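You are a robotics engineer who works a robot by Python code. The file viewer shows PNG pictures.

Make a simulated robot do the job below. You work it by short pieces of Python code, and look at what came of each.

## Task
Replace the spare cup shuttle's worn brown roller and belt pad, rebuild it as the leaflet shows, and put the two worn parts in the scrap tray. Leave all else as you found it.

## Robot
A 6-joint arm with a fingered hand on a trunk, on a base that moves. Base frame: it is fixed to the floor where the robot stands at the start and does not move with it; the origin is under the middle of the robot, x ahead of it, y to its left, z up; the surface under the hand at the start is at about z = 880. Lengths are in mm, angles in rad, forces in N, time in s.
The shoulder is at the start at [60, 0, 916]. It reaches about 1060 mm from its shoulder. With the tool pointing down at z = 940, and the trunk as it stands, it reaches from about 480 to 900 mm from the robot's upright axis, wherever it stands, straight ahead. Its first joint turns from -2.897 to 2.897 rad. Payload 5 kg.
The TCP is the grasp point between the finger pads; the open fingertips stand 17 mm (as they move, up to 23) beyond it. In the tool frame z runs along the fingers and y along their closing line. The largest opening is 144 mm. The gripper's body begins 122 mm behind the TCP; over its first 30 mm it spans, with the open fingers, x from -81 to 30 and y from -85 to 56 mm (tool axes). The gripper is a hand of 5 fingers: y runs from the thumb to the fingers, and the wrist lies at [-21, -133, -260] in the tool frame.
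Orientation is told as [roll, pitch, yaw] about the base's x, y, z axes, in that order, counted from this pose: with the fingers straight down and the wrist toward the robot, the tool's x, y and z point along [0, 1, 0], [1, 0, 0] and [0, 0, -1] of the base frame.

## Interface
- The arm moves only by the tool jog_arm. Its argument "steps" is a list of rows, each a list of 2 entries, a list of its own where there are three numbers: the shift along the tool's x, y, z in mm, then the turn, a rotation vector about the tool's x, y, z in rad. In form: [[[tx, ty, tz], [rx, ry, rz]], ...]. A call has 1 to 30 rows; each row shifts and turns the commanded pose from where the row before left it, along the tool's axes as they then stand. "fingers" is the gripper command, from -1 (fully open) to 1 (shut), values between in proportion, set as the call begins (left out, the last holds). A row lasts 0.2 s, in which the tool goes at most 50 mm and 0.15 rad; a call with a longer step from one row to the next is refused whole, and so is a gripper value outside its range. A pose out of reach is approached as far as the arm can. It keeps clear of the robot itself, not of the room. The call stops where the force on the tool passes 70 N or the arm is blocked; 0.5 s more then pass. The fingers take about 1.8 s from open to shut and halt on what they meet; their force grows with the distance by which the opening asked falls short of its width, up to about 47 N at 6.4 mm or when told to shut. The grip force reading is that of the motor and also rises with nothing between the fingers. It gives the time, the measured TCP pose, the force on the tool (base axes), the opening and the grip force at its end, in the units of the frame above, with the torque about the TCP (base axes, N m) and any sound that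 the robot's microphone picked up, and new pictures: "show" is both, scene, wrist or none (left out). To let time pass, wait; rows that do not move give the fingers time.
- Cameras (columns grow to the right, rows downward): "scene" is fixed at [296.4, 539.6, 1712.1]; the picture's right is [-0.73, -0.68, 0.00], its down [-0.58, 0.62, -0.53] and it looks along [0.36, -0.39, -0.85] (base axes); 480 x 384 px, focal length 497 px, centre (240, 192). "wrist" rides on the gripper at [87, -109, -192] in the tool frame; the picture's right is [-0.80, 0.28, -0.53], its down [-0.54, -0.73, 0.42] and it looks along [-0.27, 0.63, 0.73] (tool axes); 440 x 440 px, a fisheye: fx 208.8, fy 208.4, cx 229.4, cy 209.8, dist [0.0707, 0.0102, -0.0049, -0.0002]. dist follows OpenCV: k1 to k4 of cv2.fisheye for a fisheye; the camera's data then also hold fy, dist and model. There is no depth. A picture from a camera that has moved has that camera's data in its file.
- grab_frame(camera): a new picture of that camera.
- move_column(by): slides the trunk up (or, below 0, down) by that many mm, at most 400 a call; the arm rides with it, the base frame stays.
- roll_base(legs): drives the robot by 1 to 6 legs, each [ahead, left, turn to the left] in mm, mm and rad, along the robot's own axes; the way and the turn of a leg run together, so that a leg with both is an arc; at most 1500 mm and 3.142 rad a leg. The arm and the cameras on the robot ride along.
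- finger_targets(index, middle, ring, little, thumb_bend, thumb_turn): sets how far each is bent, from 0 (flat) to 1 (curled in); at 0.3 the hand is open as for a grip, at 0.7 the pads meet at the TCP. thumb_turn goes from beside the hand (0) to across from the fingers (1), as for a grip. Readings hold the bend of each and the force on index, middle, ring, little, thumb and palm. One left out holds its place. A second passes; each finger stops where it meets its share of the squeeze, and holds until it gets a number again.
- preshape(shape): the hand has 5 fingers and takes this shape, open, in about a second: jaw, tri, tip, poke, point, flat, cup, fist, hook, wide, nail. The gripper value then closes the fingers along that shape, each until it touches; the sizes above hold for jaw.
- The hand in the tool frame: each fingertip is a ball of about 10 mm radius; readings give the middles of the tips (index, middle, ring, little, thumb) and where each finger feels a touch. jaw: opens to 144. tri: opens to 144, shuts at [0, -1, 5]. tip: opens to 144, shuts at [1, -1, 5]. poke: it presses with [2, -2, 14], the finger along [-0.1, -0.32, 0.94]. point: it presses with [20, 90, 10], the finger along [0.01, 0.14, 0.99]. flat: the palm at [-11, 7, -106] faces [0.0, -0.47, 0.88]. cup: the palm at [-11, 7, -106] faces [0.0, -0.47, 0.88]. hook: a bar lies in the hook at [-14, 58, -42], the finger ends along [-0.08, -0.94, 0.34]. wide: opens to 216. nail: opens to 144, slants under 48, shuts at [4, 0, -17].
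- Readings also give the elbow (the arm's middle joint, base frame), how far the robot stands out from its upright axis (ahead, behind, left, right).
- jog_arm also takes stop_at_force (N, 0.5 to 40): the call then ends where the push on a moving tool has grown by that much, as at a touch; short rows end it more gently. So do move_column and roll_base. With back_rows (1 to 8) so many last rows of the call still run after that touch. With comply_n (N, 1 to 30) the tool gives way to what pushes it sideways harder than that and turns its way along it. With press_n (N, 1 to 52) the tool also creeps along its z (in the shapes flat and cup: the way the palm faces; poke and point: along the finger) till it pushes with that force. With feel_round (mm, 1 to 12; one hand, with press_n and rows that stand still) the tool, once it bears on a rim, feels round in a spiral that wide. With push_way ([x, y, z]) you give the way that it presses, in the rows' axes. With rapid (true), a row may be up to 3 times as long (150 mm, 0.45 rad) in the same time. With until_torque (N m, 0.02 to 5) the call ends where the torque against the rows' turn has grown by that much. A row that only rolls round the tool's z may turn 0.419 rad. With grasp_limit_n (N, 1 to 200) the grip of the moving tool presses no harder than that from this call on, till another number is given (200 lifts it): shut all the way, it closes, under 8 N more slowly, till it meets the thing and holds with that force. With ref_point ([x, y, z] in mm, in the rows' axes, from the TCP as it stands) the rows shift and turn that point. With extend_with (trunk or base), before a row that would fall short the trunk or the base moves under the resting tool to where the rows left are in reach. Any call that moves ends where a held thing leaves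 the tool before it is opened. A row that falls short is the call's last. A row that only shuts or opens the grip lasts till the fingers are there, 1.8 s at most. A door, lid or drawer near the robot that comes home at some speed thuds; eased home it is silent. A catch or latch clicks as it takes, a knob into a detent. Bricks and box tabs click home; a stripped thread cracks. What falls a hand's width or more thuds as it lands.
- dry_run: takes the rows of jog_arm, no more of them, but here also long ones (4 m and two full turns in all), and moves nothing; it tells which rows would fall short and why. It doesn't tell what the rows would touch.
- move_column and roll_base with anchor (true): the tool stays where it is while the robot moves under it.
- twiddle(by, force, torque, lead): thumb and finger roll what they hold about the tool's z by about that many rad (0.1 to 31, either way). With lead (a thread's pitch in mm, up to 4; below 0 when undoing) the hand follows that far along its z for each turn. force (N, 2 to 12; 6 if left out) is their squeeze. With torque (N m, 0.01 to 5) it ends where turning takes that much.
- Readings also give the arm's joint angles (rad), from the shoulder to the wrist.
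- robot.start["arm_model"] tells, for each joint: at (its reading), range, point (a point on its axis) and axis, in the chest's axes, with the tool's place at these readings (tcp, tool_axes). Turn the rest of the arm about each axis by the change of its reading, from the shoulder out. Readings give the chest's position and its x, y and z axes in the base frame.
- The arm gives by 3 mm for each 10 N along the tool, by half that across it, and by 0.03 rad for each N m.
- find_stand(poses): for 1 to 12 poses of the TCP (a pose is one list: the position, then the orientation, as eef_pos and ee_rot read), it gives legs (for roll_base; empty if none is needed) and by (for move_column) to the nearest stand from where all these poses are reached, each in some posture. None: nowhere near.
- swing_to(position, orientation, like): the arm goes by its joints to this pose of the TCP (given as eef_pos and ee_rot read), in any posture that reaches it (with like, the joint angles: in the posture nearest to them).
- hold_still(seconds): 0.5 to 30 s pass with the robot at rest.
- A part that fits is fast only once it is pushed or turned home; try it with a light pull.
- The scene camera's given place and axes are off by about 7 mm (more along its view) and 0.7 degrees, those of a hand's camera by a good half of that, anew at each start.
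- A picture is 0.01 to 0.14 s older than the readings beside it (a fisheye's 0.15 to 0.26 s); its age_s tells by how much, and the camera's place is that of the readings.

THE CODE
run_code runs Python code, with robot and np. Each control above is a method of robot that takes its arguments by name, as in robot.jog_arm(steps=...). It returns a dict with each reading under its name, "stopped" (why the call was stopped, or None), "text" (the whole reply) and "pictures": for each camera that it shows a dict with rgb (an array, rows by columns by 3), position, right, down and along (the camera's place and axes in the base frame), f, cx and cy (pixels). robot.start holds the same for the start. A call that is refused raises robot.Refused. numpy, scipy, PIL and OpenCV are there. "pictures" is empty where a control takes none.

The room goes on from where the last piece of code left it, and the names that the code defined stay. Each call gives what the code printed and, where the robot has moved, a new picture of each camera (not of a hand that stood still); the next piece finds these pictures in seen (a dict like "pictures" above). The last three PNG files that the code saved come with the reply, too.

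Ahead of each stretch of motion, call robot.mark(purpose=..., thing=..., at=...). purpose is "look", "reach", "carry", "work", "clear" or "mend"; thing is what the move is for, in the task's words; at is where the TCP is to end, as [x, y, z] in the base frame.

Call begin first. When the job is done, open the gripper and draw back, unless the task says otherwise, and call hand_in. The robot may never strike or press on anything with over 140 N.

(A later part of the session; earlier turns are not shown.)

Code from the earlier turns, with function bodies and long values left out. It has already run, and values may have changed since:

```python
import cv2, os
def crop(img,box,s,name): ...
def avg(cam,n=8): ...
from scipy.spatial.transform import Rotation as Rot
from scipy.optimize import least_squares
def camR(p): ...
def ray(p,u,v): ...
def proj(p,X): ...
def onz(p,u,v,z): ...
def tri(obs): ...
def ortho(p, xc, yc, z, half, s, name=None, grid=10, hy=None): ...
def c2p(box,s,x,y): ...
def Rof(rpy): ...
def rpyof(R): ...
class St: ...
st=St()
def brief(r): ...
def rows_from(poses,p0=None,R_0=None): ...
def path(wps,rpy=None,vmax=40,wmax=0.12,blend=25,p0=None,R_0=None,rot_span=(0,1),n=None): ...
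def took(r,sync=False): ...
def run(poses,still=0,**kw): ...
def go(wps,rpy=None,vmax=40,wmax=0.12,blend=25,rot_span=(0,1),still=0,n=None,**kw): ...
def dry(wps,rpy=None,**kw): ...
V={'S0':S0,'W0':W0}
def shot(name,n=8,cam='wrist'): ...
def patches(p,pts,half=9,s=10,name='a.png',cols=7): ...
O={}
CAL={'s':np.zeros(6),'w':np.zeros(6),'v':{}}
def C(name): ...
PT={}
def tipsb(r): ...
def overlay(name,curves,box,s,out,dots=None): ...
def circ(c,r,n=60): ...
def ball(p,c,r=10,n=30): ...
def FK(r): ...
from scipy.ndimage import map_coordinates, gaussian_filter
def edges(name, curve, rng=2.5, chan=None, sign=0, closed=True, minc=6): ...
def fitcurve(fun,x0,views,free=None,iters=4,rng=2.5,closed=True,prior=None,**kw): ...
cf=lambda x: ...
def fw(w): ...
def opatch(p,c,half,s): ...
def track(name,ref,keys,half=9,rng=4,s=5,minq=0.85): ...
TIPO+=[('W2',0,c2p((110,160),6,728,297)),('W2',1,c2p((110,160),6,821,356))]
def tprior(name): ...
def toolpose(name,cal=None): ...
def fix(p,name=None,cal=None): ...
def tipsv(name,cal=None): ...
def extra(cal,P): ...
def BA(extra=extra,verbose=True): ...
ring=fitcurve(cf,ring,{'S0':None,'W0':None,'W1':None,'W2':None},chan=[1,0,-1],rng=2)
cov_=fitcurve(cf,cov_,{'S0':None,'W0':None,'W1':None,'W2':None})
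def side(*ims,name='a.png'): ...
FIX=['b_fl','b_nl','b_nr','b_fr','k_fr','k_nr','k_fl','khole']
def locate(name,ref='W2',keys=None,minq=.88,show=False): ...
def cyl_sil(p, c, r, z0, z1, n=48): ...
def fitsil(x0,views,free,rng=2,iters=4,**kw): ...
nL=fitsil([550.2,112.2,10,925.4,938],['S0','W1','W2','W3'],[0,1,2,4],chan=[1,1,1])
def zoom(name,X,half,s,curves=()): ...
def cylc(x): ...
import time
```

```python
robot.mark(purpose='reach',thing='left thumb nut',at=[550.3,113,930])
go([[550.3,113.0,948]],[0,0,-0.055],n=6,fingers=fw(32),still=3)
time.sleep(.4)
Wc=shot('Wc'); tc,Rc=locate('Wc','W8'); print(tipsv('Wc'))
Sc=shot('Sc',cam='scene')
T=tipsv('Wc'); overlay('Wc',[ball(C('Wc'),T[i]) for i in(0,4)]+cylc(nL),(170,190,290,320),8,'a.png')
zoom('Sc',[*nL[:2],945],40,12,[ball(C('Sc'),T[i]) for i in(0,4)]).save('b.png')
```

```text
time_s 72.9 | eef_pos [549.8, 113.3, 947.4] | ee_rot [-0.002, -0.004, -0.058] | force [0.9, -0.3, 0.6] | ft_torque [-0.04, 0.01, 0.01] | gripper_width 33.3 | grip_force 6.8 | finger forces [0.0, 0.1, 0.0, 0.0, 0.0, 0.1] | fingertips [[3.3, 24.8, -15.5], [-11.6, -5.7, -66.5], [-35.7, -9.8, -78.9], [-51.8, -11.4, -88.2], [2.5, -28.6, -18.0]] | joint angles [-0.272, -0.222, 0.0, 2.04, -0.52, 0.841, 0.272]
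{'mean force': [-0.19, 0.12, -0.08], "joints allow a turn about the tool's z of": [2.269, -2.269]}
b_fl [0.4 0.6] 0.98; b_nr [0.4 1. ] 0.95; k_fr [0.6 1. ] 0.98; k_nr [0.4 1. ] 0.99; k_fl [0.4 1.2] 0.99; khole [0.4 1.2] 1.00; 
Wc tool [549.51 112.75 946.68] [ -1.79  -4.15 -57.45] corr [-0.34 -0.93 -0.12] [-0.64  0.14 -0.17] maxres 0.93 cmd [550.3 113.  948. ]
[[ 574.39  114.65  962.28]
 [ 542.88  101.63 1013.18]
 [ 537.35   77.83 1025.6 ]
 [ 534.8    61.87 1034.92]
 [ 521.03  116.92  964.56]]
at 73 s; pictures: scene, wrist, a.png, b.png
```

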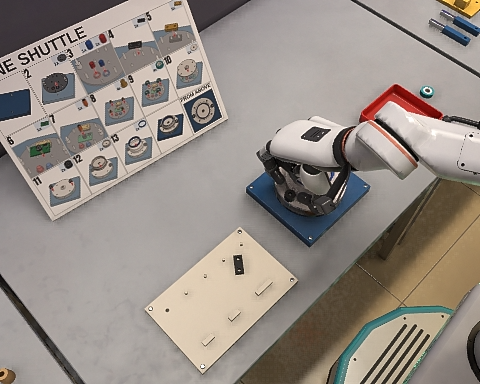

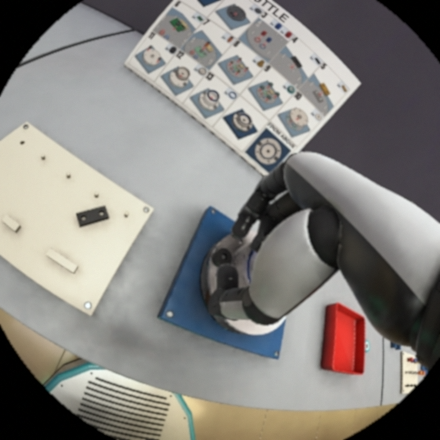

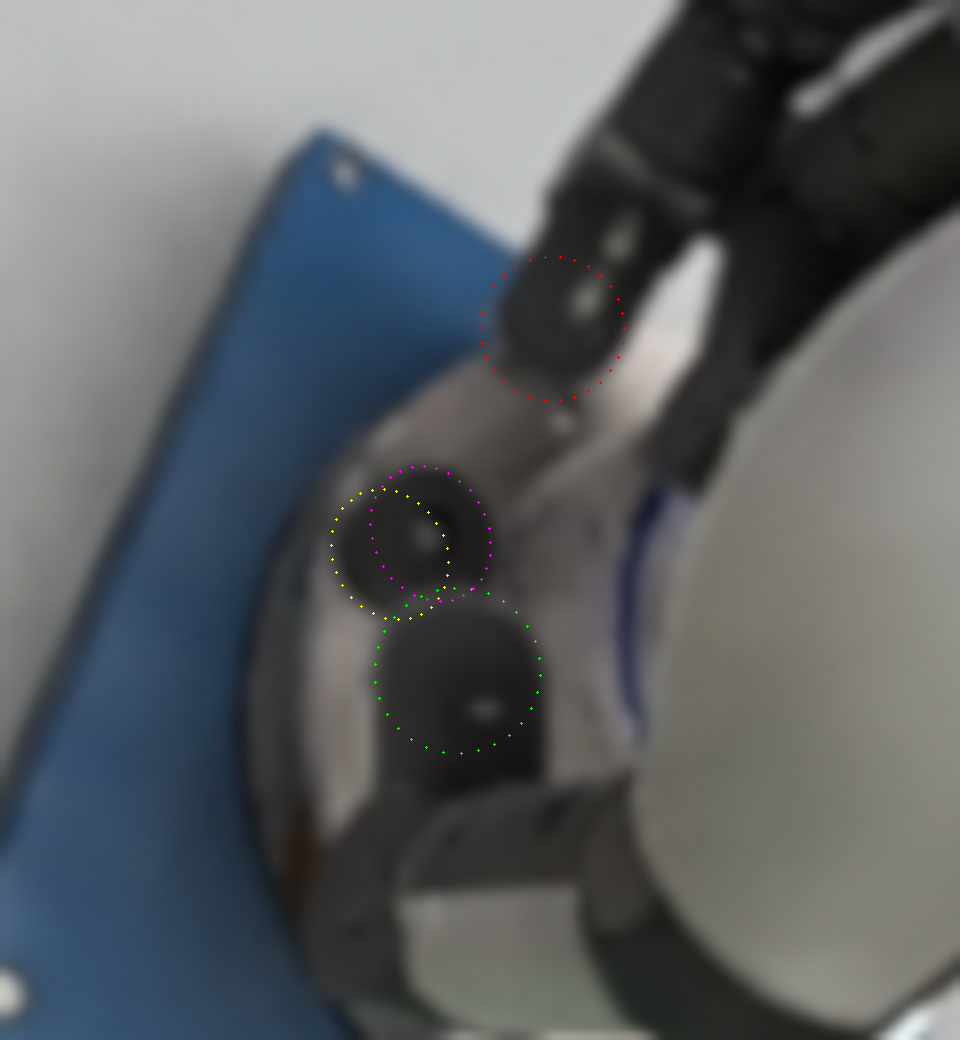

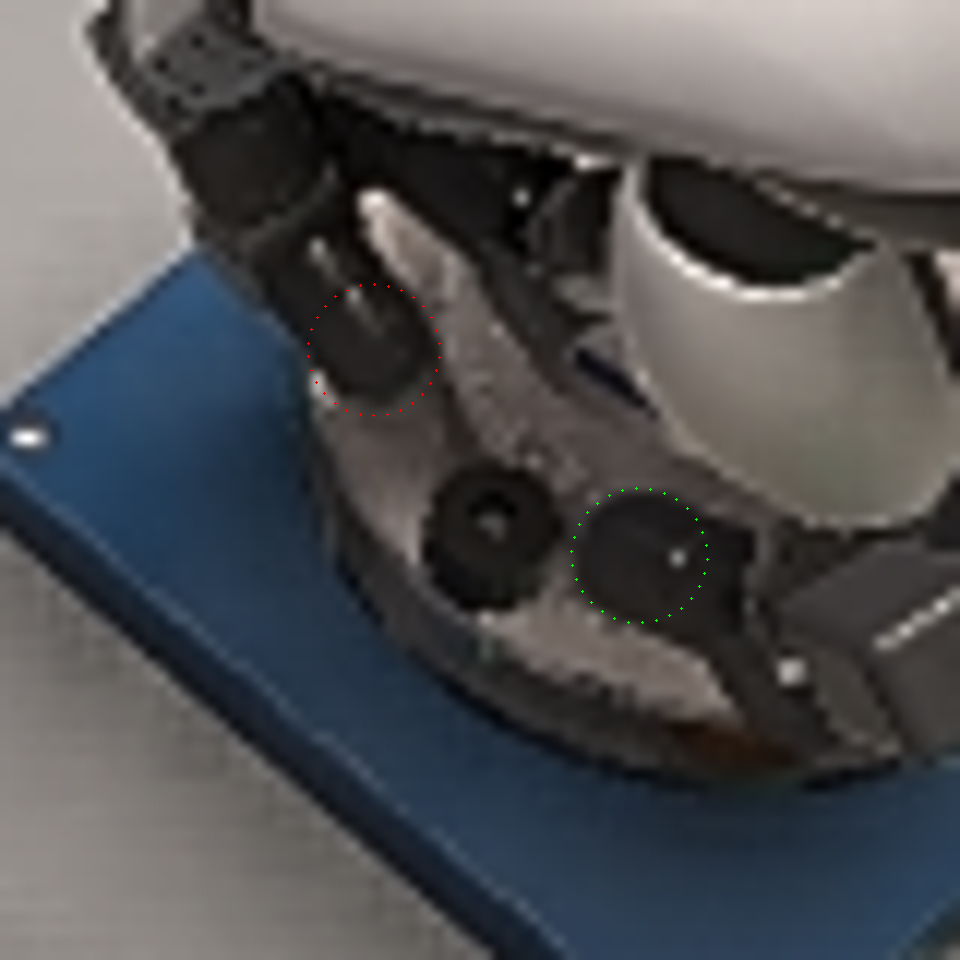

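```python
go([[551.6,109,938],[551.6,109,926]],n=4,blend=5)
go([[551.6,109,917]],n=5,stop_at_force=2.5)
time.sleep(.4)
Wd=shot('Wd'); td,Rd=locate('Wd','W8'); print(tipsv('Wd'))
Sd=shot('Sd',cam='scene')
T=tipsv('Wd'); overlay('Wd',[ball(C('Wd'),T[i]) for i in(0,4)]+cylc(nL),(170,190,290,320),8,'a.png')
zoom('Sd',[*nL[:2],945],40,12,[ball(C('Sd'),T[i]) for i in(0,4)]).save('b.png')
```

```text
time_s 74.0 | eef_pos [552.3, 109.4, 926.0] | ee_rot [-0.002, -0.006, -0.056] | force [0.4, 0.1, 1.1] | ft_torque [-0.04, -0.03, 0.0] | gripper_width 29.2 | grip_force 0.1 | finger forces [0.1, 1.6, 0.0, 0.0, 0.0, 0.0] | fingertips [[2.3, 26.0, -15.9], [-11.6, -5.7, -66.5], [-35.2, -10.3, -79.1], [-51.8, -11.4, -88.2], [3.5, -27.2, -18.4]] | joint angles [-0.26, -0.211, 0.0, 2.08, -0.511, 0.777, 0.3]
{'touch': [None, [-15.2, 20.6, -32.1], None, None, None], "joints allow a turn about the tool's z of": [2.443, -2.269]}
time_s 75.2 | eef_pos [552.9, 108.7, 925.5] | ee_rot [-0.002, -0.006, -0.058] | force [-0.8, 0.9, 2.4] | ft_torque [-0.05, -0.1, 0.02] | gripper_width 32.4 | grip_force 0.0 | finger forces [0.0, 3.0, 0.0, 0.0, 0.0, 0.0] | fingertips [[2.6, 27.2, -15.6], [-12.4, -5.2, -67.3], [-35.2, -10.3, -79.1], [-51.8, -11.4, -88.2], [2.7, -27.3, -17.7]] | joint angles [-0.262, -0.208, 0.0, 2.082, -0.517, 0.773, 0.305]
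STOPPED: stopped in row 3: the force on the tool changed by as much as was asked; the commanded pose now lies on the row's line, as far along as the tool got
{'touch': [None, [-14.8, 18.1, -32.7], None, None, None], "joints allow a turn about the tool's z of": [2.443, -2.269], 'stopped in row 3': "the force on the tool changed by as much as was asked; the commanded pose now lies on the row's line, as far along as the tool got"}
b_fl [ 0.8 -0.4] 0.97; b_nr [ 0.6 -0.2] 0.98; k_fr [1. 0.] 0.96; k_nr [0.6 0.2] 0.99; k_fl [1.2 0.8] 0.98; khole [1. 1.] 1.00; 
Wd tool [551.46 108.83 924.5 ] [ -2.71  -6.37 -57.58] corr [-0.53 -0.06 -0.47] [-1.2   0.11  0.07] maxres 1.01 cmd [552.9 108.7 925.5]
[[ 578.67  109.9   940.27]
 [ 545.14   96.95  991.8 ]
 [ 538.66   74.52 1003.63]
 [ 536.55   58.04 1012.77]
 [ 524.25  113.15  942.02]]
at 75 s; pictures: scene, wrist, a.png, b.png
```

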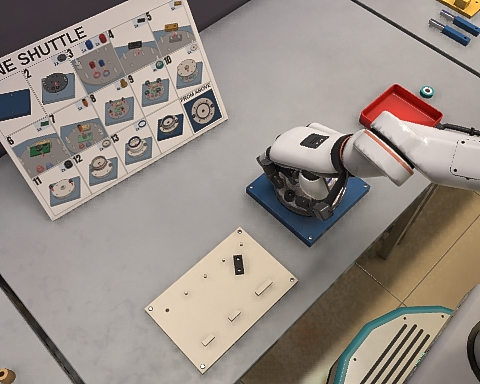

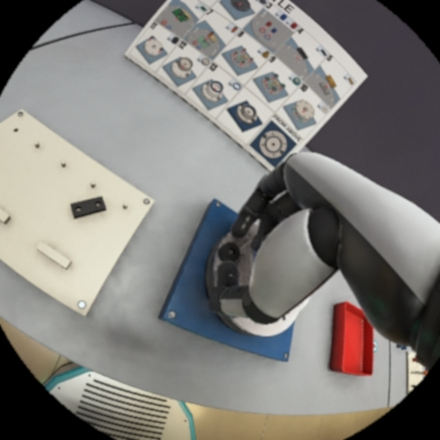

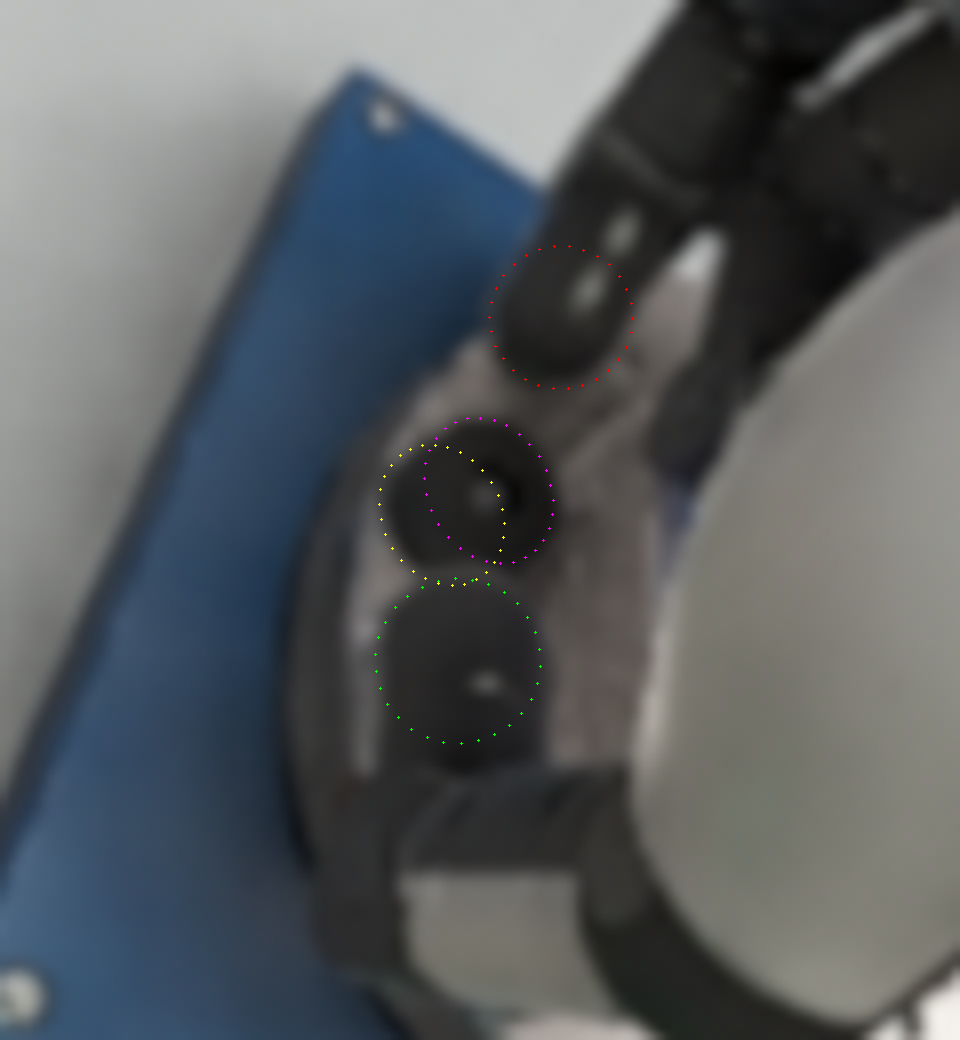

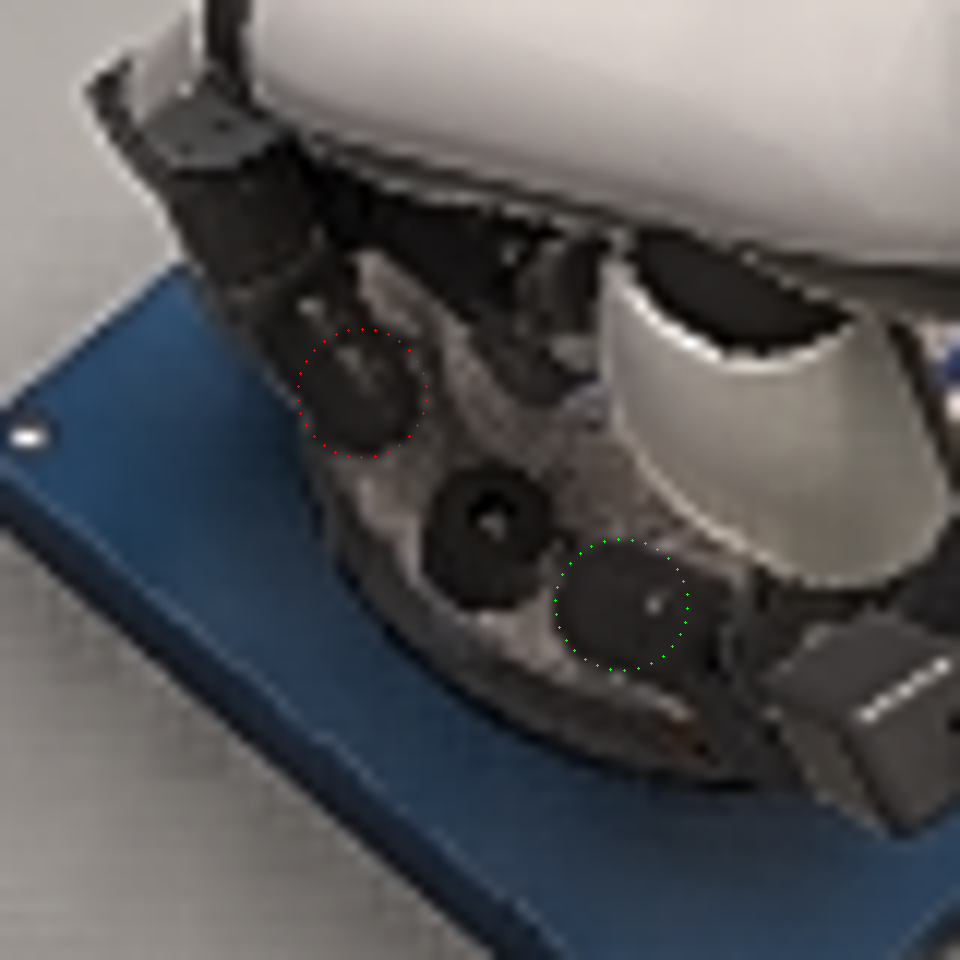

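```python
robot.mark(purpose='reach',thing='cup nest',at=[546.8,52.6,957])
ps=path([[551.5,109,985],[546.8,52.6,985]],[0,0,-1.6],vmax=30,wmax=.14,blend=15,rot_span=(.25,1))
print(len(ps)); 
p2=path([[546.8,52.6,957]],p0=ps[-1][0],R_0=ps[-1][1],n=2)
p3=path([[546.8,52.6,957]],[0,0,0],p0=p2[-1][0],R_0=p2[-1][1],n=5,wmax=1); p4=path([[546.8,52.6,957]],[0,0,1.9],p0=p3[-1][0],R_0=p3[-1][1],n=5,wmax=1)
print(robot.dry_run(steps=rows_from(ps[::2]+ps[-1:]+p2+p3+p4))['text'])
run(ps,fingers=fw(120))
took(robot.preshape(shape='tri'))
time.sleep(.4)
We=shot('We'); te,Re=locate('We','W2',minq=.8)
overlay('We',[cf(cov_),cf(ring)]+[PT[k] for k in FIX],(0,0,440,440),3,'a.png')
```

```text
17
every row is in reach
fingertips at the last pose, as now bent (base frame): [[534.0, 77.0, 972.0], [560.0, 52.0, 1023.0], [582.0, 55.0, 1035.0], [599.0, 58.0, 1044.0], [552.0, 25.0, 974.0]]
time_s 79.0 | eef_pos [546.1, 53.3, 983.9] | ee_rot [-0.001, -0.003, -1.601] | force [0.9, 0.3, -0.2] | ft_torque [-0.08, -0.03, -0.01] | gripper_width 120.8 | grip_force 0.0 | finger forces [0.0, 0.0, 0.0, 0.1, 0.0, 0.1] | fingertips [[0.0, 70.2, 6.2], [-12.4, -6.2, -67.4], [-35.3, -10.4, -77.9], [-51.8, -12.2, -86.4], [0.3, -72.1, 3.8]] | joint angles [-0.379, 0.15, 0.0, 1.552, -1.312, 2.108, 1.257]
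{"joints allow a turn about the tool's z of": [0.698, -3.665]}
time_s 79.9 | eef_pos [545.9, 53.2, 984.1] | ee_rot [-0.003, 0.002, -1.601] | force [0.2, 0.2, 0.7] | ft_torque [-0.02, 0.05, -0.04] | gripper_width 139.6 | grip_force 0.1 | finger forces [0.1, 0.0, 0.0, 0.1, 0.0, 0.0] | fingertips [[11.0, 80.5, 4.9], [-13.0, 75.5, 6.3], [-35.3, -10.4, -77.9], [-51.8, -12.2, -86.4], [0.0, -81.9, 3.1]] | joint angles [-0.379, 0.148, 0.0, 1.553, -1.309, 2.105, 1.258]
b_fl [4. 4.] 0.18; b_nl [ 2. -1.] 0.02; b_nr [ 0.4 -1. ] 0.63; k_fr [-0.2  0.2] 0.44; k_nr [-0.6  0.4] 0.69; k_fl [4. 4.] -0.05; khole [-4. -4.] 0.12; 
We tool [545.79  53.38 983.8 ] [   -2.49     0.81 -1600.33] corr [0. 0. 0.] [0. 0. 0.] maxres 0.00 cmd [546.8  52.6 985. ]
at 80 s; pictures: scene, wrist, a.png
```

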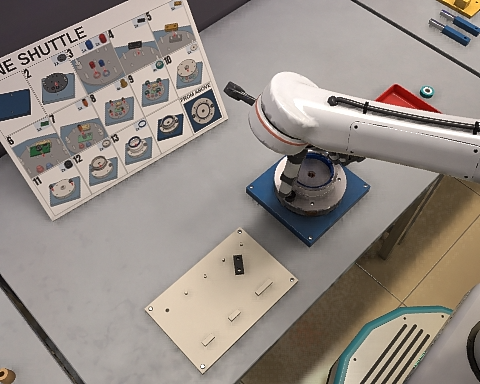

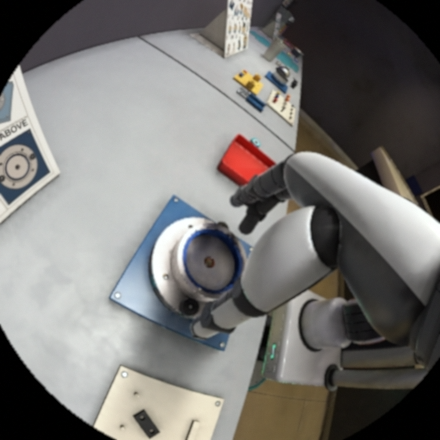

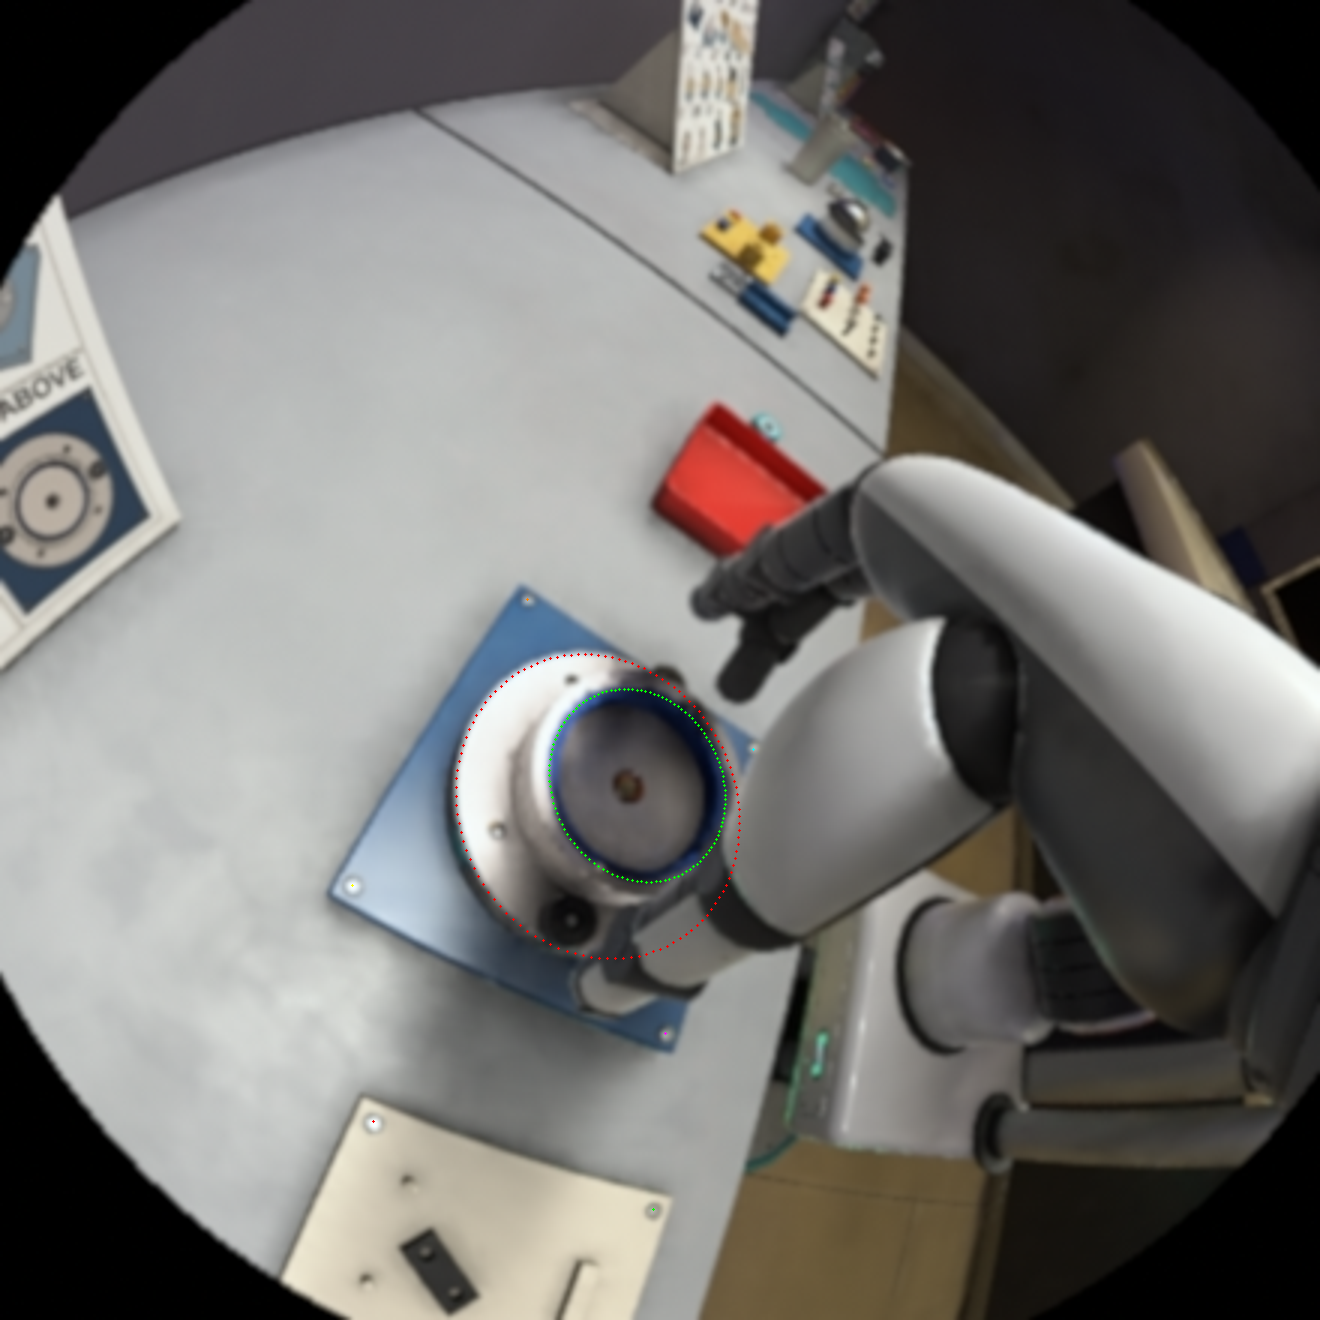

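```python
from scipy.optimize import minimize
def sym(name,P,r0=1.5,r1=5.2,rng=2.5):
    p=C(name); img=p['rgb'].astype(np.float32).mean(-1); rs=np.linspace(r0,r1,9); th=np.linspace(0,2*np.pi,32,endpoint=False)
    D=np.stack([rs[:,None]*np.cos(th),rs[:,None]*np.sin(th),np.zeros((9,32))],-1)
    uv0=proj(p,P)
    if not(8<uv0[0]<img.shape[1]-8 and 8<uv0[1]<img.shape[0]-8): return None,0,None
    o=np.floor(uv0).astype(int)-30; o=np.maximum(o,0); sub=img[o[1]:o[1]+61,o[0]:o[0]+61]
    big=cv2.resize(sub,None,fx=4,fy=4,interpolation=cv2.INTER_CUBIC)
    def cost(d):
        uv=(proj(p,P+np.r_[d,0]+D)-o+.5)*4-.5; I=map_coordinates(big,[uv[...,1],uv[...,0]],order=1,mode='nearest')
        G=np.diff(I,axis=0); return -(G.mean(1)**2).sum()/((G**2).mean(1).sum()+20)
    g=np.arange(-rng,rng+.01,.5); best=min(((cost(np.array([a,b])),a,b) for a in g for b in g))
    s=minimize(cost,best[1:],method='Nelder-Mead',options=dict(xatol=.02,fatol=1e-4,initial_simplex=np.array(best[1:])+[[0,0],[.3,0],[0,.3]]))
    return tuple(proj(p,P+np.r_[s.x,0])),-s.fun,s.x
PT['k_nl']=PT['k_fl']+PT['k_nr']-PT['k_fr']
FIX=['b_fl','b_nl','b_nr','b_fr','k_fr','k_nr','k_fl','k_nl','khole']
def detect(name,keys=None,minq=.55,verbose=True):
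    out={}
    for k in keys or FIX:
        uv,q,d=sym(name,PT[k],*((.5,4.) if k=='khole' else (1.5,5.2)))
        if uv is None: continue
        if q>minq and abs(d).max()<2.8:
            out[k]=uv
            if verbose: print(k,d.round(1),'%.2f'%q,end='; ')
    if verbose: print()
    return out
for n in ['S0','W0','W1','W2','W3','W6','W7','W8','Wb','Wc','Wd','We']:
    print(n,end=': '); detect(n)
```

```text
S0: b_fl [-0.2  0.5] 0.91; b_nl [-0.1  1.2] 0.91; b_nr [-0.3  1.2] 0.92; b_fr [-0.4  0.6] 0.95; k_fr [-1.3  0.8] 0.85; k_nr [0.  1.2] 0.77; k_fl [0.4 0.1] 0.84; k_nl [0.7 0.4] 0.80; khole [-0.4  0.1] 0.97; 
W0: b_fl [-1.1  0.9] 0.67; b_nl [-0.6 -0.1] 0.92; b_nr [0.7 0.2] 0.97; b_fr [-1.1  0.3] 0.72; k_fr [0.1 0.1] 0.91; 
W1: b_fl [-0.   0.3] 0.91; b_nl [ 0.2 -0.5] 0.97; b_nr [-0.6 -0.1] 0.96; k_fr [-0.3 -0.1] 0.87; k_nr [0. 0.] 0.92; k_fl [0.3 0. ] 0.86; khole [-0.2  0.3] 0.98; 
W2: b_fl [-0.4  0.8] 0.91; b_nl [ 0.4 -0. ] 0.94; b_nr [-0.1  0.2] 0.91; k_fr [-0.2 -0.1] 0.93; k_nr [ 0.3 -0. ] 0.93; k_fl [0.2 0.2] 0.93; khole [-0.1  0. ] 0.97; 
W3: b_fl [-0.7  1.1] 0.89; b_nl [0.3 0. ] 0.95; b_nr [-0.1  0.3] 0.90; k_fr [-0.4 -0.2] 0.94; k_nr [0.2 0.1] 0.96; k_fl [ 0.2 -0.1] 0.89; khole [-0.1  0.2] 0.97; 
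W6: b_fl [-0.3  0.9] 0.86; b_nl [ 0.4 -0. ] 0.96; b_nr [-0.6  0.1] 0.88; k_fr [-0.1 -0.1] 0.91; k_nr [0.3 0.1] 0.95; k_fl [0. 0.] 0.85; khole [-0.4  0.1] 0.97; 
W7: b_fl [-0.8  0.3] 0.80; b_nl [-0.  -0.9] 0.98; b_nr [-1.  0.] 0.89; k_fr [-0.3 -0.3] 0.79; k_nr [ 0.  -0.4] 0.94; k_fl [ 0.1 -0.1] 0.85; khole [-0.1  0.1] 0.98; 
W8: b_fl [-1.   0.7] 0.90; b_nl [-0.2 -0.8] 0.96; b_nr [-0.2 -0.2] 0.92; k_fr [-0.4 -0. ] 0.89; k_nr [-0.  -0.2] 0.94; k_fl [ 0.3 -0.1] 0.89; khole [-0.1  0.2] 0.98; 
Wb: b_fl [-1.3  1.1] 0.88; b_nl [-0.3 -0.6] 0.97; b_nr [-0.5  0.3] 0.84; k_fr [-0.4 -0. ] 0.78; k_nr [-0.1 -0.3] 0.97; 
Wc: b_fl [-1.2 -0.1] 0.87; b_nl [ 0.2 -0.5] 0.96; b_nr [-1.1  0.4] 0.89; k_fr [-0.3  0.2] 0.90; k_nr [ 0.1 -0.2] 0.93; k_fl [-0.1 -0.2] 0.89; khole [-0.1  0.2] 0.98; 
Wd: b_fl [-1.2 -0.1] 0.91; b_nl [ 0.7 -1.2] 0.79; b_nr [-0.3 -0. ] 0.88; k_fr [-0.2  0.1] 0.92; k_nr [ 0.2 -0.2] 0.96; k_fl [ 0.2 -0.1] 0.87; khole [-0.1  0.2] 0.98; 
We: b_fl [-0.5  0.2] 0.95; b_nl [-0.5  0.6] 0.89; b_nr [ 0.3 -0.4] 0.86; b_fr [-0.3  0.6] 0.92; k_fr [-0.5  0.6] 0.95; k_nr [0.2 0.6] 0.92;
at 80 s; pictures: none, as the robot has not moved
```

```python
VV=['S0','W0','W1','W2','W3','W6','W7','W8','Wb','Wc','Wd','We']
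newO={}
for n in VV:
    d=detect(n,verbose=False,minq=.7)
    if n in('S0','W0','W1','W2'): d.update({k:v for k,v in O[n].items() if k not in FIX})
    newO[n]=d
newO['We']['newroller']=c2p((0,0),3,767,427)
O=newO
TIPO+=[('Wc',0,c2p((170,190),8,560,318)),('Wc',4,c2p((170,190),8,460,675)),('Wd',0,c2p((170,190),8,560,313)),('Wd',4,c2p((170,190),8,460,662))]
VS=np.array([.55,.55,.55,.001,.001,.001])
BA(); print(np.array(extra(CAL,PT))*.7)
PT['k_nl']=PT['k_fl']+PT['k_nr']-PT['k_fr']
def locate(name,verbose=False):
    out=detect(name,verbose=verbose,minq=.7); ks=list(out)
    def res(c):
        cal=dict(CAL); cal['v']={name:c}
        r=((proj(fix(V[name],name,cal),np.array([PT[k] for k in ks]))-np.array([out[k] for k in ks]))/.25).ravel() if ks else []
        return np.r_[r,c/VS]
    s=least_squares(res,np.zeros(6),loss='soft_l1',x_scale='jac'); CAL['v'][name]=s.x
    t,R=toolpose(name); print(name,len(ks),'tool',t,rpyof(R)*1000,'corr',s.x[:3],'maxres %.2f'%(np.abs(s.fun[:-6]).max()*.25 if ks else 0),'cmd',st.p)
    return t,R
def look(name,loc=True,scene=False):
    time.sleep(.35); shot(name)
    if scene: shot('S'+name,cam='scene',n=4)
    if loc: return locate(name)
for n in('W2','We'): fitcurve(cf,ring,{n:None},free=[0,1],chan=[1,0,-1],rng=2); fitcurve(cf,cov_,{n:None},free=[0,1],rng=2)
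```

```text
s [ 2.88 -6.77 -6.02] [ 2.29 11.65 -2.37] w [-1.13  1.74  3.85] [5.67 6.57 8.73] sd w [0.6  0.65 0.91] [2.2  2.34 2.03] cost 55.467557077864384
b_fl [627.77 131.61 899.62] [0.56 0.47 0.87] maxres 0.5
b_fr [619.07 -31.94 899.62] [0.59 0.64 0.87] maxres 0.1
b_nl [474.39 139.06 899.64] [0.46 0.46 0.87] maxres 0.7
b_nr [465.22 -24.23 899.59] [0.49 0.65 0.87] maxres 0.6
h_fl [587.76  90.24 925.69] [0.62 0.56 0.97] maxres 0.1
h_nl [509.92  94.5  925.68] [0.48 0.47 0.97] maxres 0.2
h_nr [505.93  16.6  925.69] [0.57 0.63 0.97] maxres 0.2
k_fl [593.04 427.61 889.35] [1.05 1.26 0.91] maxres 0.2
k_fr [581.92 214.65 889.35] [0.59 0.55 0.91] maxres 0.5
k_nr [448.42 221.56 889.32] [0.6  0.62 0.91] maxres 0.2
khole [570.19 409.79 888.7 ] [1.01 1.22 1.05] maxres 0.1
newroller [ 514.79 -341.15  888.78] [1.14 2.68 1.91] maxres 0.1
nutL [550.09 112.5  935.48] [0.8  0.53 1.7 ] maxres 0.4
plunger [546.67  53.37 940.98] [0.55 0.52 1.02] maxres 0.2
W0 [0.04 0.64 0.26] [ 0.37  0.02 -0.12]; W1 [ 0.32  1.07 -0.54] [ 0.13 -0.08  0.4 ]; W2 [-0.44 -0.64  0.71] [ 1.02  0.16 -0.21]; W3 [ 0.08 -0.48  0.95] [ 0.33 -0.02 -0.05]; W6 [-0.21 -0.73 -0.21] [ 0.09  0.04 -0.07]; W7 [-0.05  0.63 -0.81] [-0.51  0.11  0.32]; W8 [ 0.12  0.02 -0.2 ] [-0.31 -0.11 -0.11]; Wb [ 0.25 -0.08  0.31] [-0.13 -0.06 -0.43]; Wc [-0.05 -0.52  0.14] [-0.29  0.05  0.4 ]; Wd [-0.41  0.29 -0.29] [-0.39 -0.02 -0.06]; We [ 0.15  0.13 -0.18] [-0.29  0.05 -0.02]; 
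[ 0.21  0.14 -0.24  0.23 -0.11 -0.31  0.59  0.01 -0.06  0.17 -0.2   0.07  0.4   0.08  0.53 -0.28 -0.79  1.1   0.01 -0.95  0.28  0.34  0.06 -0.53]
fit [546.78  53.22 954.32  40.42] n [81] mad 0.10
fit [546.66  53.55 925.43  69.42] n [81] mad 0.20
fit [547.73  52.66 954.32  40.42] n [120] mad 0.30
fit [547.72  52.61 925.43  69.42] n [86] mad 0.20
at 80 s; pictures: none, as the robot has not moved
```

```python
go([[547.8,52.2,958]],n=4,fingers=fw(108))
run([],still=1,fingers=1,grasp_limit_n=28)
look('Wf')
robot.mark(purpose='work',thing='cup nest',at=[547.5,52.5,958])
go([st.p],[0,0,-1.1],n=8,until_torque=1.0)
look('Wg',scene=True)
side(zoom('Wf',[547,53,940],70,4.5),zoom('Wg',[547,53,940],70,4.5))
```

```text
time_s 81.2 | eef_pos [547.3, 52.9, 957.6] | ee_rot [-0.003, 0.002, -1.601] | force [-0.1, 4.2, 0.2] | ft_torque [-0.03, -0.06, -0.02] | gripper_width 100.5 | grip_force 0.2 | finger forces [0.0, 0.0, 0.1, 0.0, 3.2, 0.0] | fingertips [[11.4, 60.1, 7.0], [-13.6, 59.2, 5.4], [-34.7, -10.1, -81.2], [-52.0, -10.8, -90.1], [0.0, -56.4, 4.9]] | joint angles [-0.377, 0.157, 0.0, 1.607, -1.26, 2.025, 1.335]
{'touch': [None, None, None, None, [0.8, -45.9, 4.7]], "joints allow a turn about the tool's z of": [0.873, -3.665]}
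time_s 83.1 | eef_pos [546.1, 52.7, 956.9] | ee_rot [-0.003, 0.0, -1.601] | force [-0.5, -1.3, -0.3] | ft_torque [-0.02, 0.01, 0.03] | gripper_width 85.8 | grip_force 28.0 | finger forces [13.1, 13.7, 0.0, 0.0, 25.4, 0.0] | fingertips [[12.0, 50.4, 5.1], [-12.4, 50.9, 5.8], [-34.8, -9.0, -88.9], [-51.3, -10.0, -96.6], [0.0, -56.4, 4.9]] | joint angles [-0.375, 0.157, 0.0, 1.609, -1.262, 2.023, 1.337]
{'mean force': [-0.21, -1.13, -0.14], 'touch': [[11.6, 44.0, 6.6], [-9.5, 44.6, 5.6], None, None, [0.3, -47.3, 5.3]], "joints allow a turn about the tool's z of": [0.873, -3.665]}
Wf 5 tool [547.08  52.34 956.71] [   -1.83    -0.7  -1600.88] corr [ 0.8  -0.5  -0.11] maxres 0.30 cmd [547.8  52.2 958. ]
time_s 85.7 | eef_pos [546.6, 52.4, 957.2] | ee_rot [-0.005, 0.006, -1.106] | force [-0.2, -0.1, -3.2] | ft_torque [0.04, 0.02, -0.09] | gripper_width 85.3 | grip_force 27.9 | finger forces [13.0, 13.9, 0.0, 0.0, 25.8, 0.0] | fingertips [[12.0, 50.4, 5.1], [-12.8, 49.2, 5.8], [-34.6, -6.8, -93.2], [-51.9, -7.9, -101.4], [-0.2, -56.8, 4.6]] | joint angles [-0.372, -0.024, 0.0, 1.815, -1.134, 1.604, 1.15]
{'touch': [[11.1, 43.9, 6.5], [-9.7, 43.1, 4.8], None, None, [1.2, -49.3, 5.5]], "joints allow a turn about the tool's z of": [1.222, -3.142]}
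Wg 5 tool [547.88  52.2  956.55] [   -5.62     4.7  -1104.77] corr [ 1.43 -0.02 -0.89] maxres 0.41 cmd [547.8  52.2 958. ]
at 86 s; pictures: scene, wrist, a.png
```

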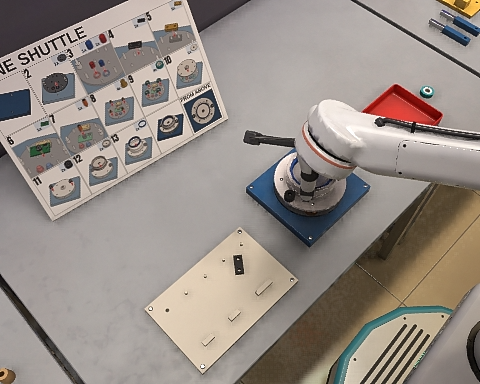

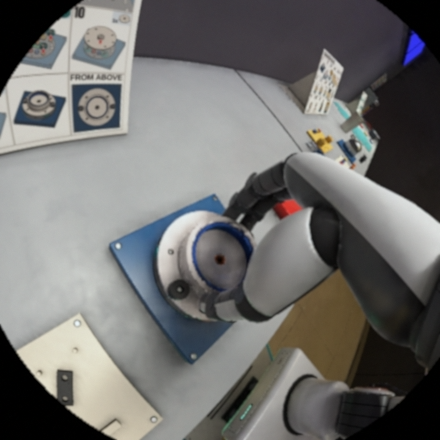

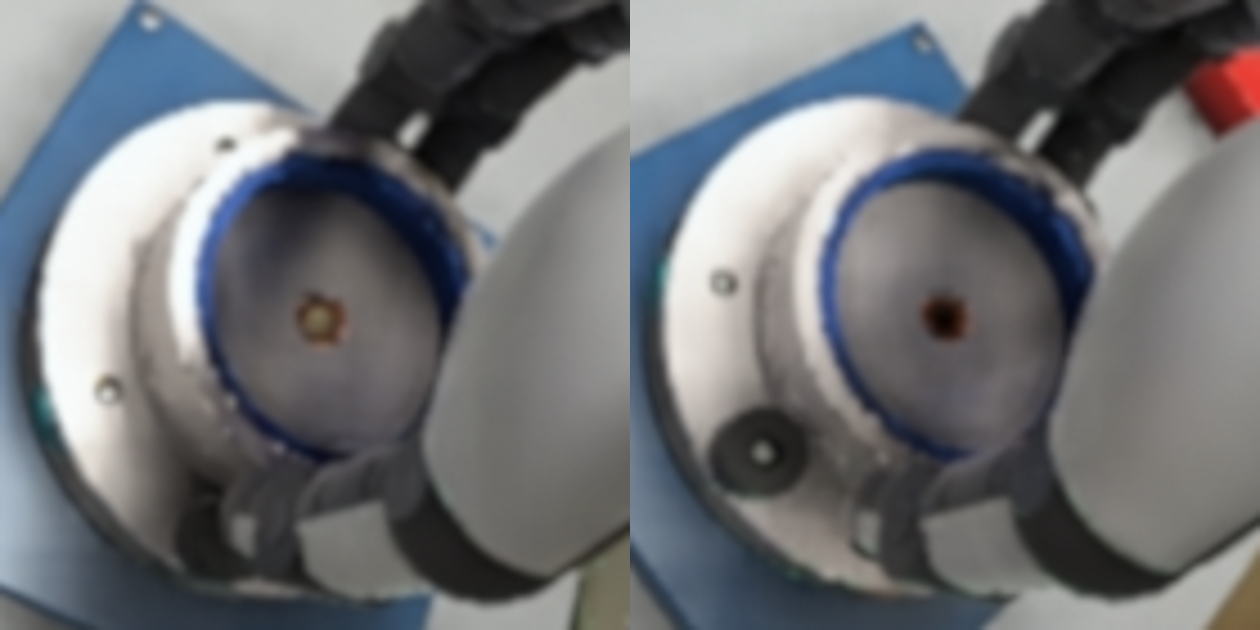

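```python
for n in('W3','Wf','Wg'):
    a=fitcurve(cf,ring,{n:None},free=[0,1],chan=[1,0,-1],rng=2); b=fitcurve(cf,cov_,{n:None},free=[0,1],rng=2); t,R=toolpose(n); print(n,R.T@(a[:3]-t),R.T@(b[:3]-t))
    print(sym(n,PT['h_fl'],.5,4)[1:],sym(n,PT['nutL'],.5,4)[1:],sym(n,PT['h_nl'],.5,4)[1:])
fitcurve(cf,cov_,{'SWg':None},free=[0,1],rng=2)
crop(V['Wg']['rgb'],(0,0,160,160),7,'a.png')
```

```text
fit [547.2   53.21 954.32  40.42] n [87] mad 0.11
fit [546.81  53.56 925.43  69.42] n [85] mad 0.21
W3 [ 0.52  0.12 -3.13] [ 0.9  -0.26 25.76]
(np.float64(0.9504156708717346), array([1.38, 0.8 ])) (np.float64(0.9616285562515259), array([0.82, 0.04])) (np.float64(0.8932686448097229), array([-0.14,  0.09]))
fit [547.62  53.08 954.32  40.42] n [78] mad 0.29
fit [547.49  53.3  925.43  69.42] n [79] mad 0.21
Wf [ 0.52 -0.75  2.39] [ 0.44 -0.99 31.28]
(np.float64(0.7784430384635925), array([-0.  ,  0.52])) (np.float64(0.8281381130218506), array([-2.42, -2.36])) (np.float64(0.46066802740097046), array([ 1.95, -3.67]))
fit [547.81  53.87 954.32  40.42] n [84] mad 0.20
fit [547.44  53.92 925.43  69.42] n [87] mad 0.10
Wg [ 0.7  -1.5   2.23] [ 0.56 -1.58 31.13]
(np.float64(0.889015257358551), array([-0.24,  1.52])) (np.float64(0.9626251459121704), array([0.09, 0.44])) (np.float64(0.37525463104248047), array([-0.92, -3.38]))
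fit [547.07  53.18 925.43  69.42] n [104] mad 0.29
at 86 s; pictures: a.png
```

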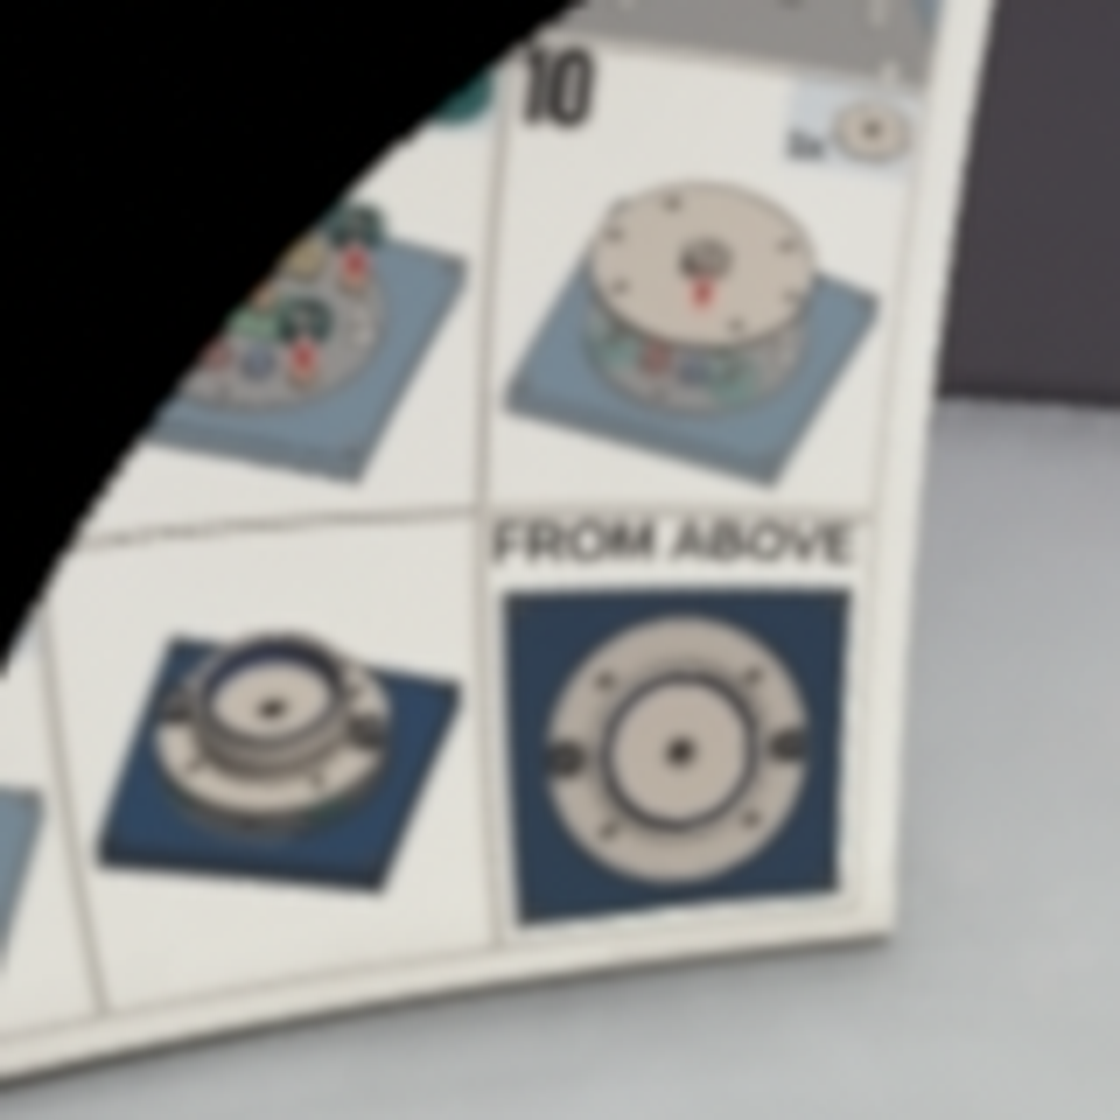

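```python
def turn(dyaw,ref,dz=0,step=.12,**kw):
    # turn about the upright axis through the tool point ref; dyaw>0 is anticlockwise from above
    c=st.p+st.R@np.array(ref,float); n=max(2,int(np.ceil(abs(dyaw)/step))+1)
    w=np.minimum(1,np.minimum(np.arange(n)+1,n-np.arange(n))/2.); s=np.cumsum(w)/w.sum(); ps=[]
    for t in s:
        R=Rot.from_rotvec([0,0,dyaw*t]).as_matrix()@st.R; ps.append((c+[0,0,dz*t]-R@np.array(ref,float),R))
    return run(ps,**kw)
turn(1.1,[.6,-1.3,0],until_torque=.4,still=2)
look('Wh',scene=True)
n='Wh'; a=fitcurve(cf,ring,{n:None,'SWh':None},free=[0,1,2],chan=[1,0,-1],rng=2); b=fitcurve(cf,cov_,{n:None,'SWh':None},free=[0,1,2],rng=2)
side(zoom('W3',[547,53,940],70,4.5),zoom('Wh',[547,53,940],70,4.5))
side(overlay('S6',[],(265,140,355,225),7,None),overlay('SWh',[],(265,140,355,225),7,None),name='b.png')
```

```text
time_s 88.6 | eef_pos [548.4, 52.8, 957.1] | ee_rot [-0.001, -0.001, -0.003] | force [1.9, 1.1, 0.1] | ft_torque [0.04, -0.05, -0.08] | gripper_width 85.2 | grip_force 28.3 | finger forces [14.0, 13.0, 0.0, 0.0, 25.3, 0.0] | fingertips [[12.5, 51.3, 5.6], [-12.3, 49.8, 6.6], [-34.6, -6.8, -93.2], [-51.9, -7.9, -101.4], [-0.2, -56.8, 4.6]] | joint angles [-0.087, -0.26, 0.0, 2.044, -0.298, 0.831, -0.082]
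{'mean force': [1.56, 2.11, 0.36], 'touch': [[12.7, 43.7, 6.0], [-10.0, 43.0, 5.8], None, None, [-0.2, -49.2, 5.0]], "joints allow a turn about the tool's z of": [2.443, -2.094]}
Wh 6 tool [548.77  52.96 958.55] [ 0.17 -0.64 -3.91] corr [0.35 0.18 1.02] maxres 0.14 cmd [549.05  53.03 958.  ]
fit [546.65  53.85 957.14  40.42] n [85, 120] mad 0.19
fit [546.97  53.64 926.07  69.42] n [82, 104] mad 0.21
at 89 s; pictures: scene, wrist, a.png, b.png
```

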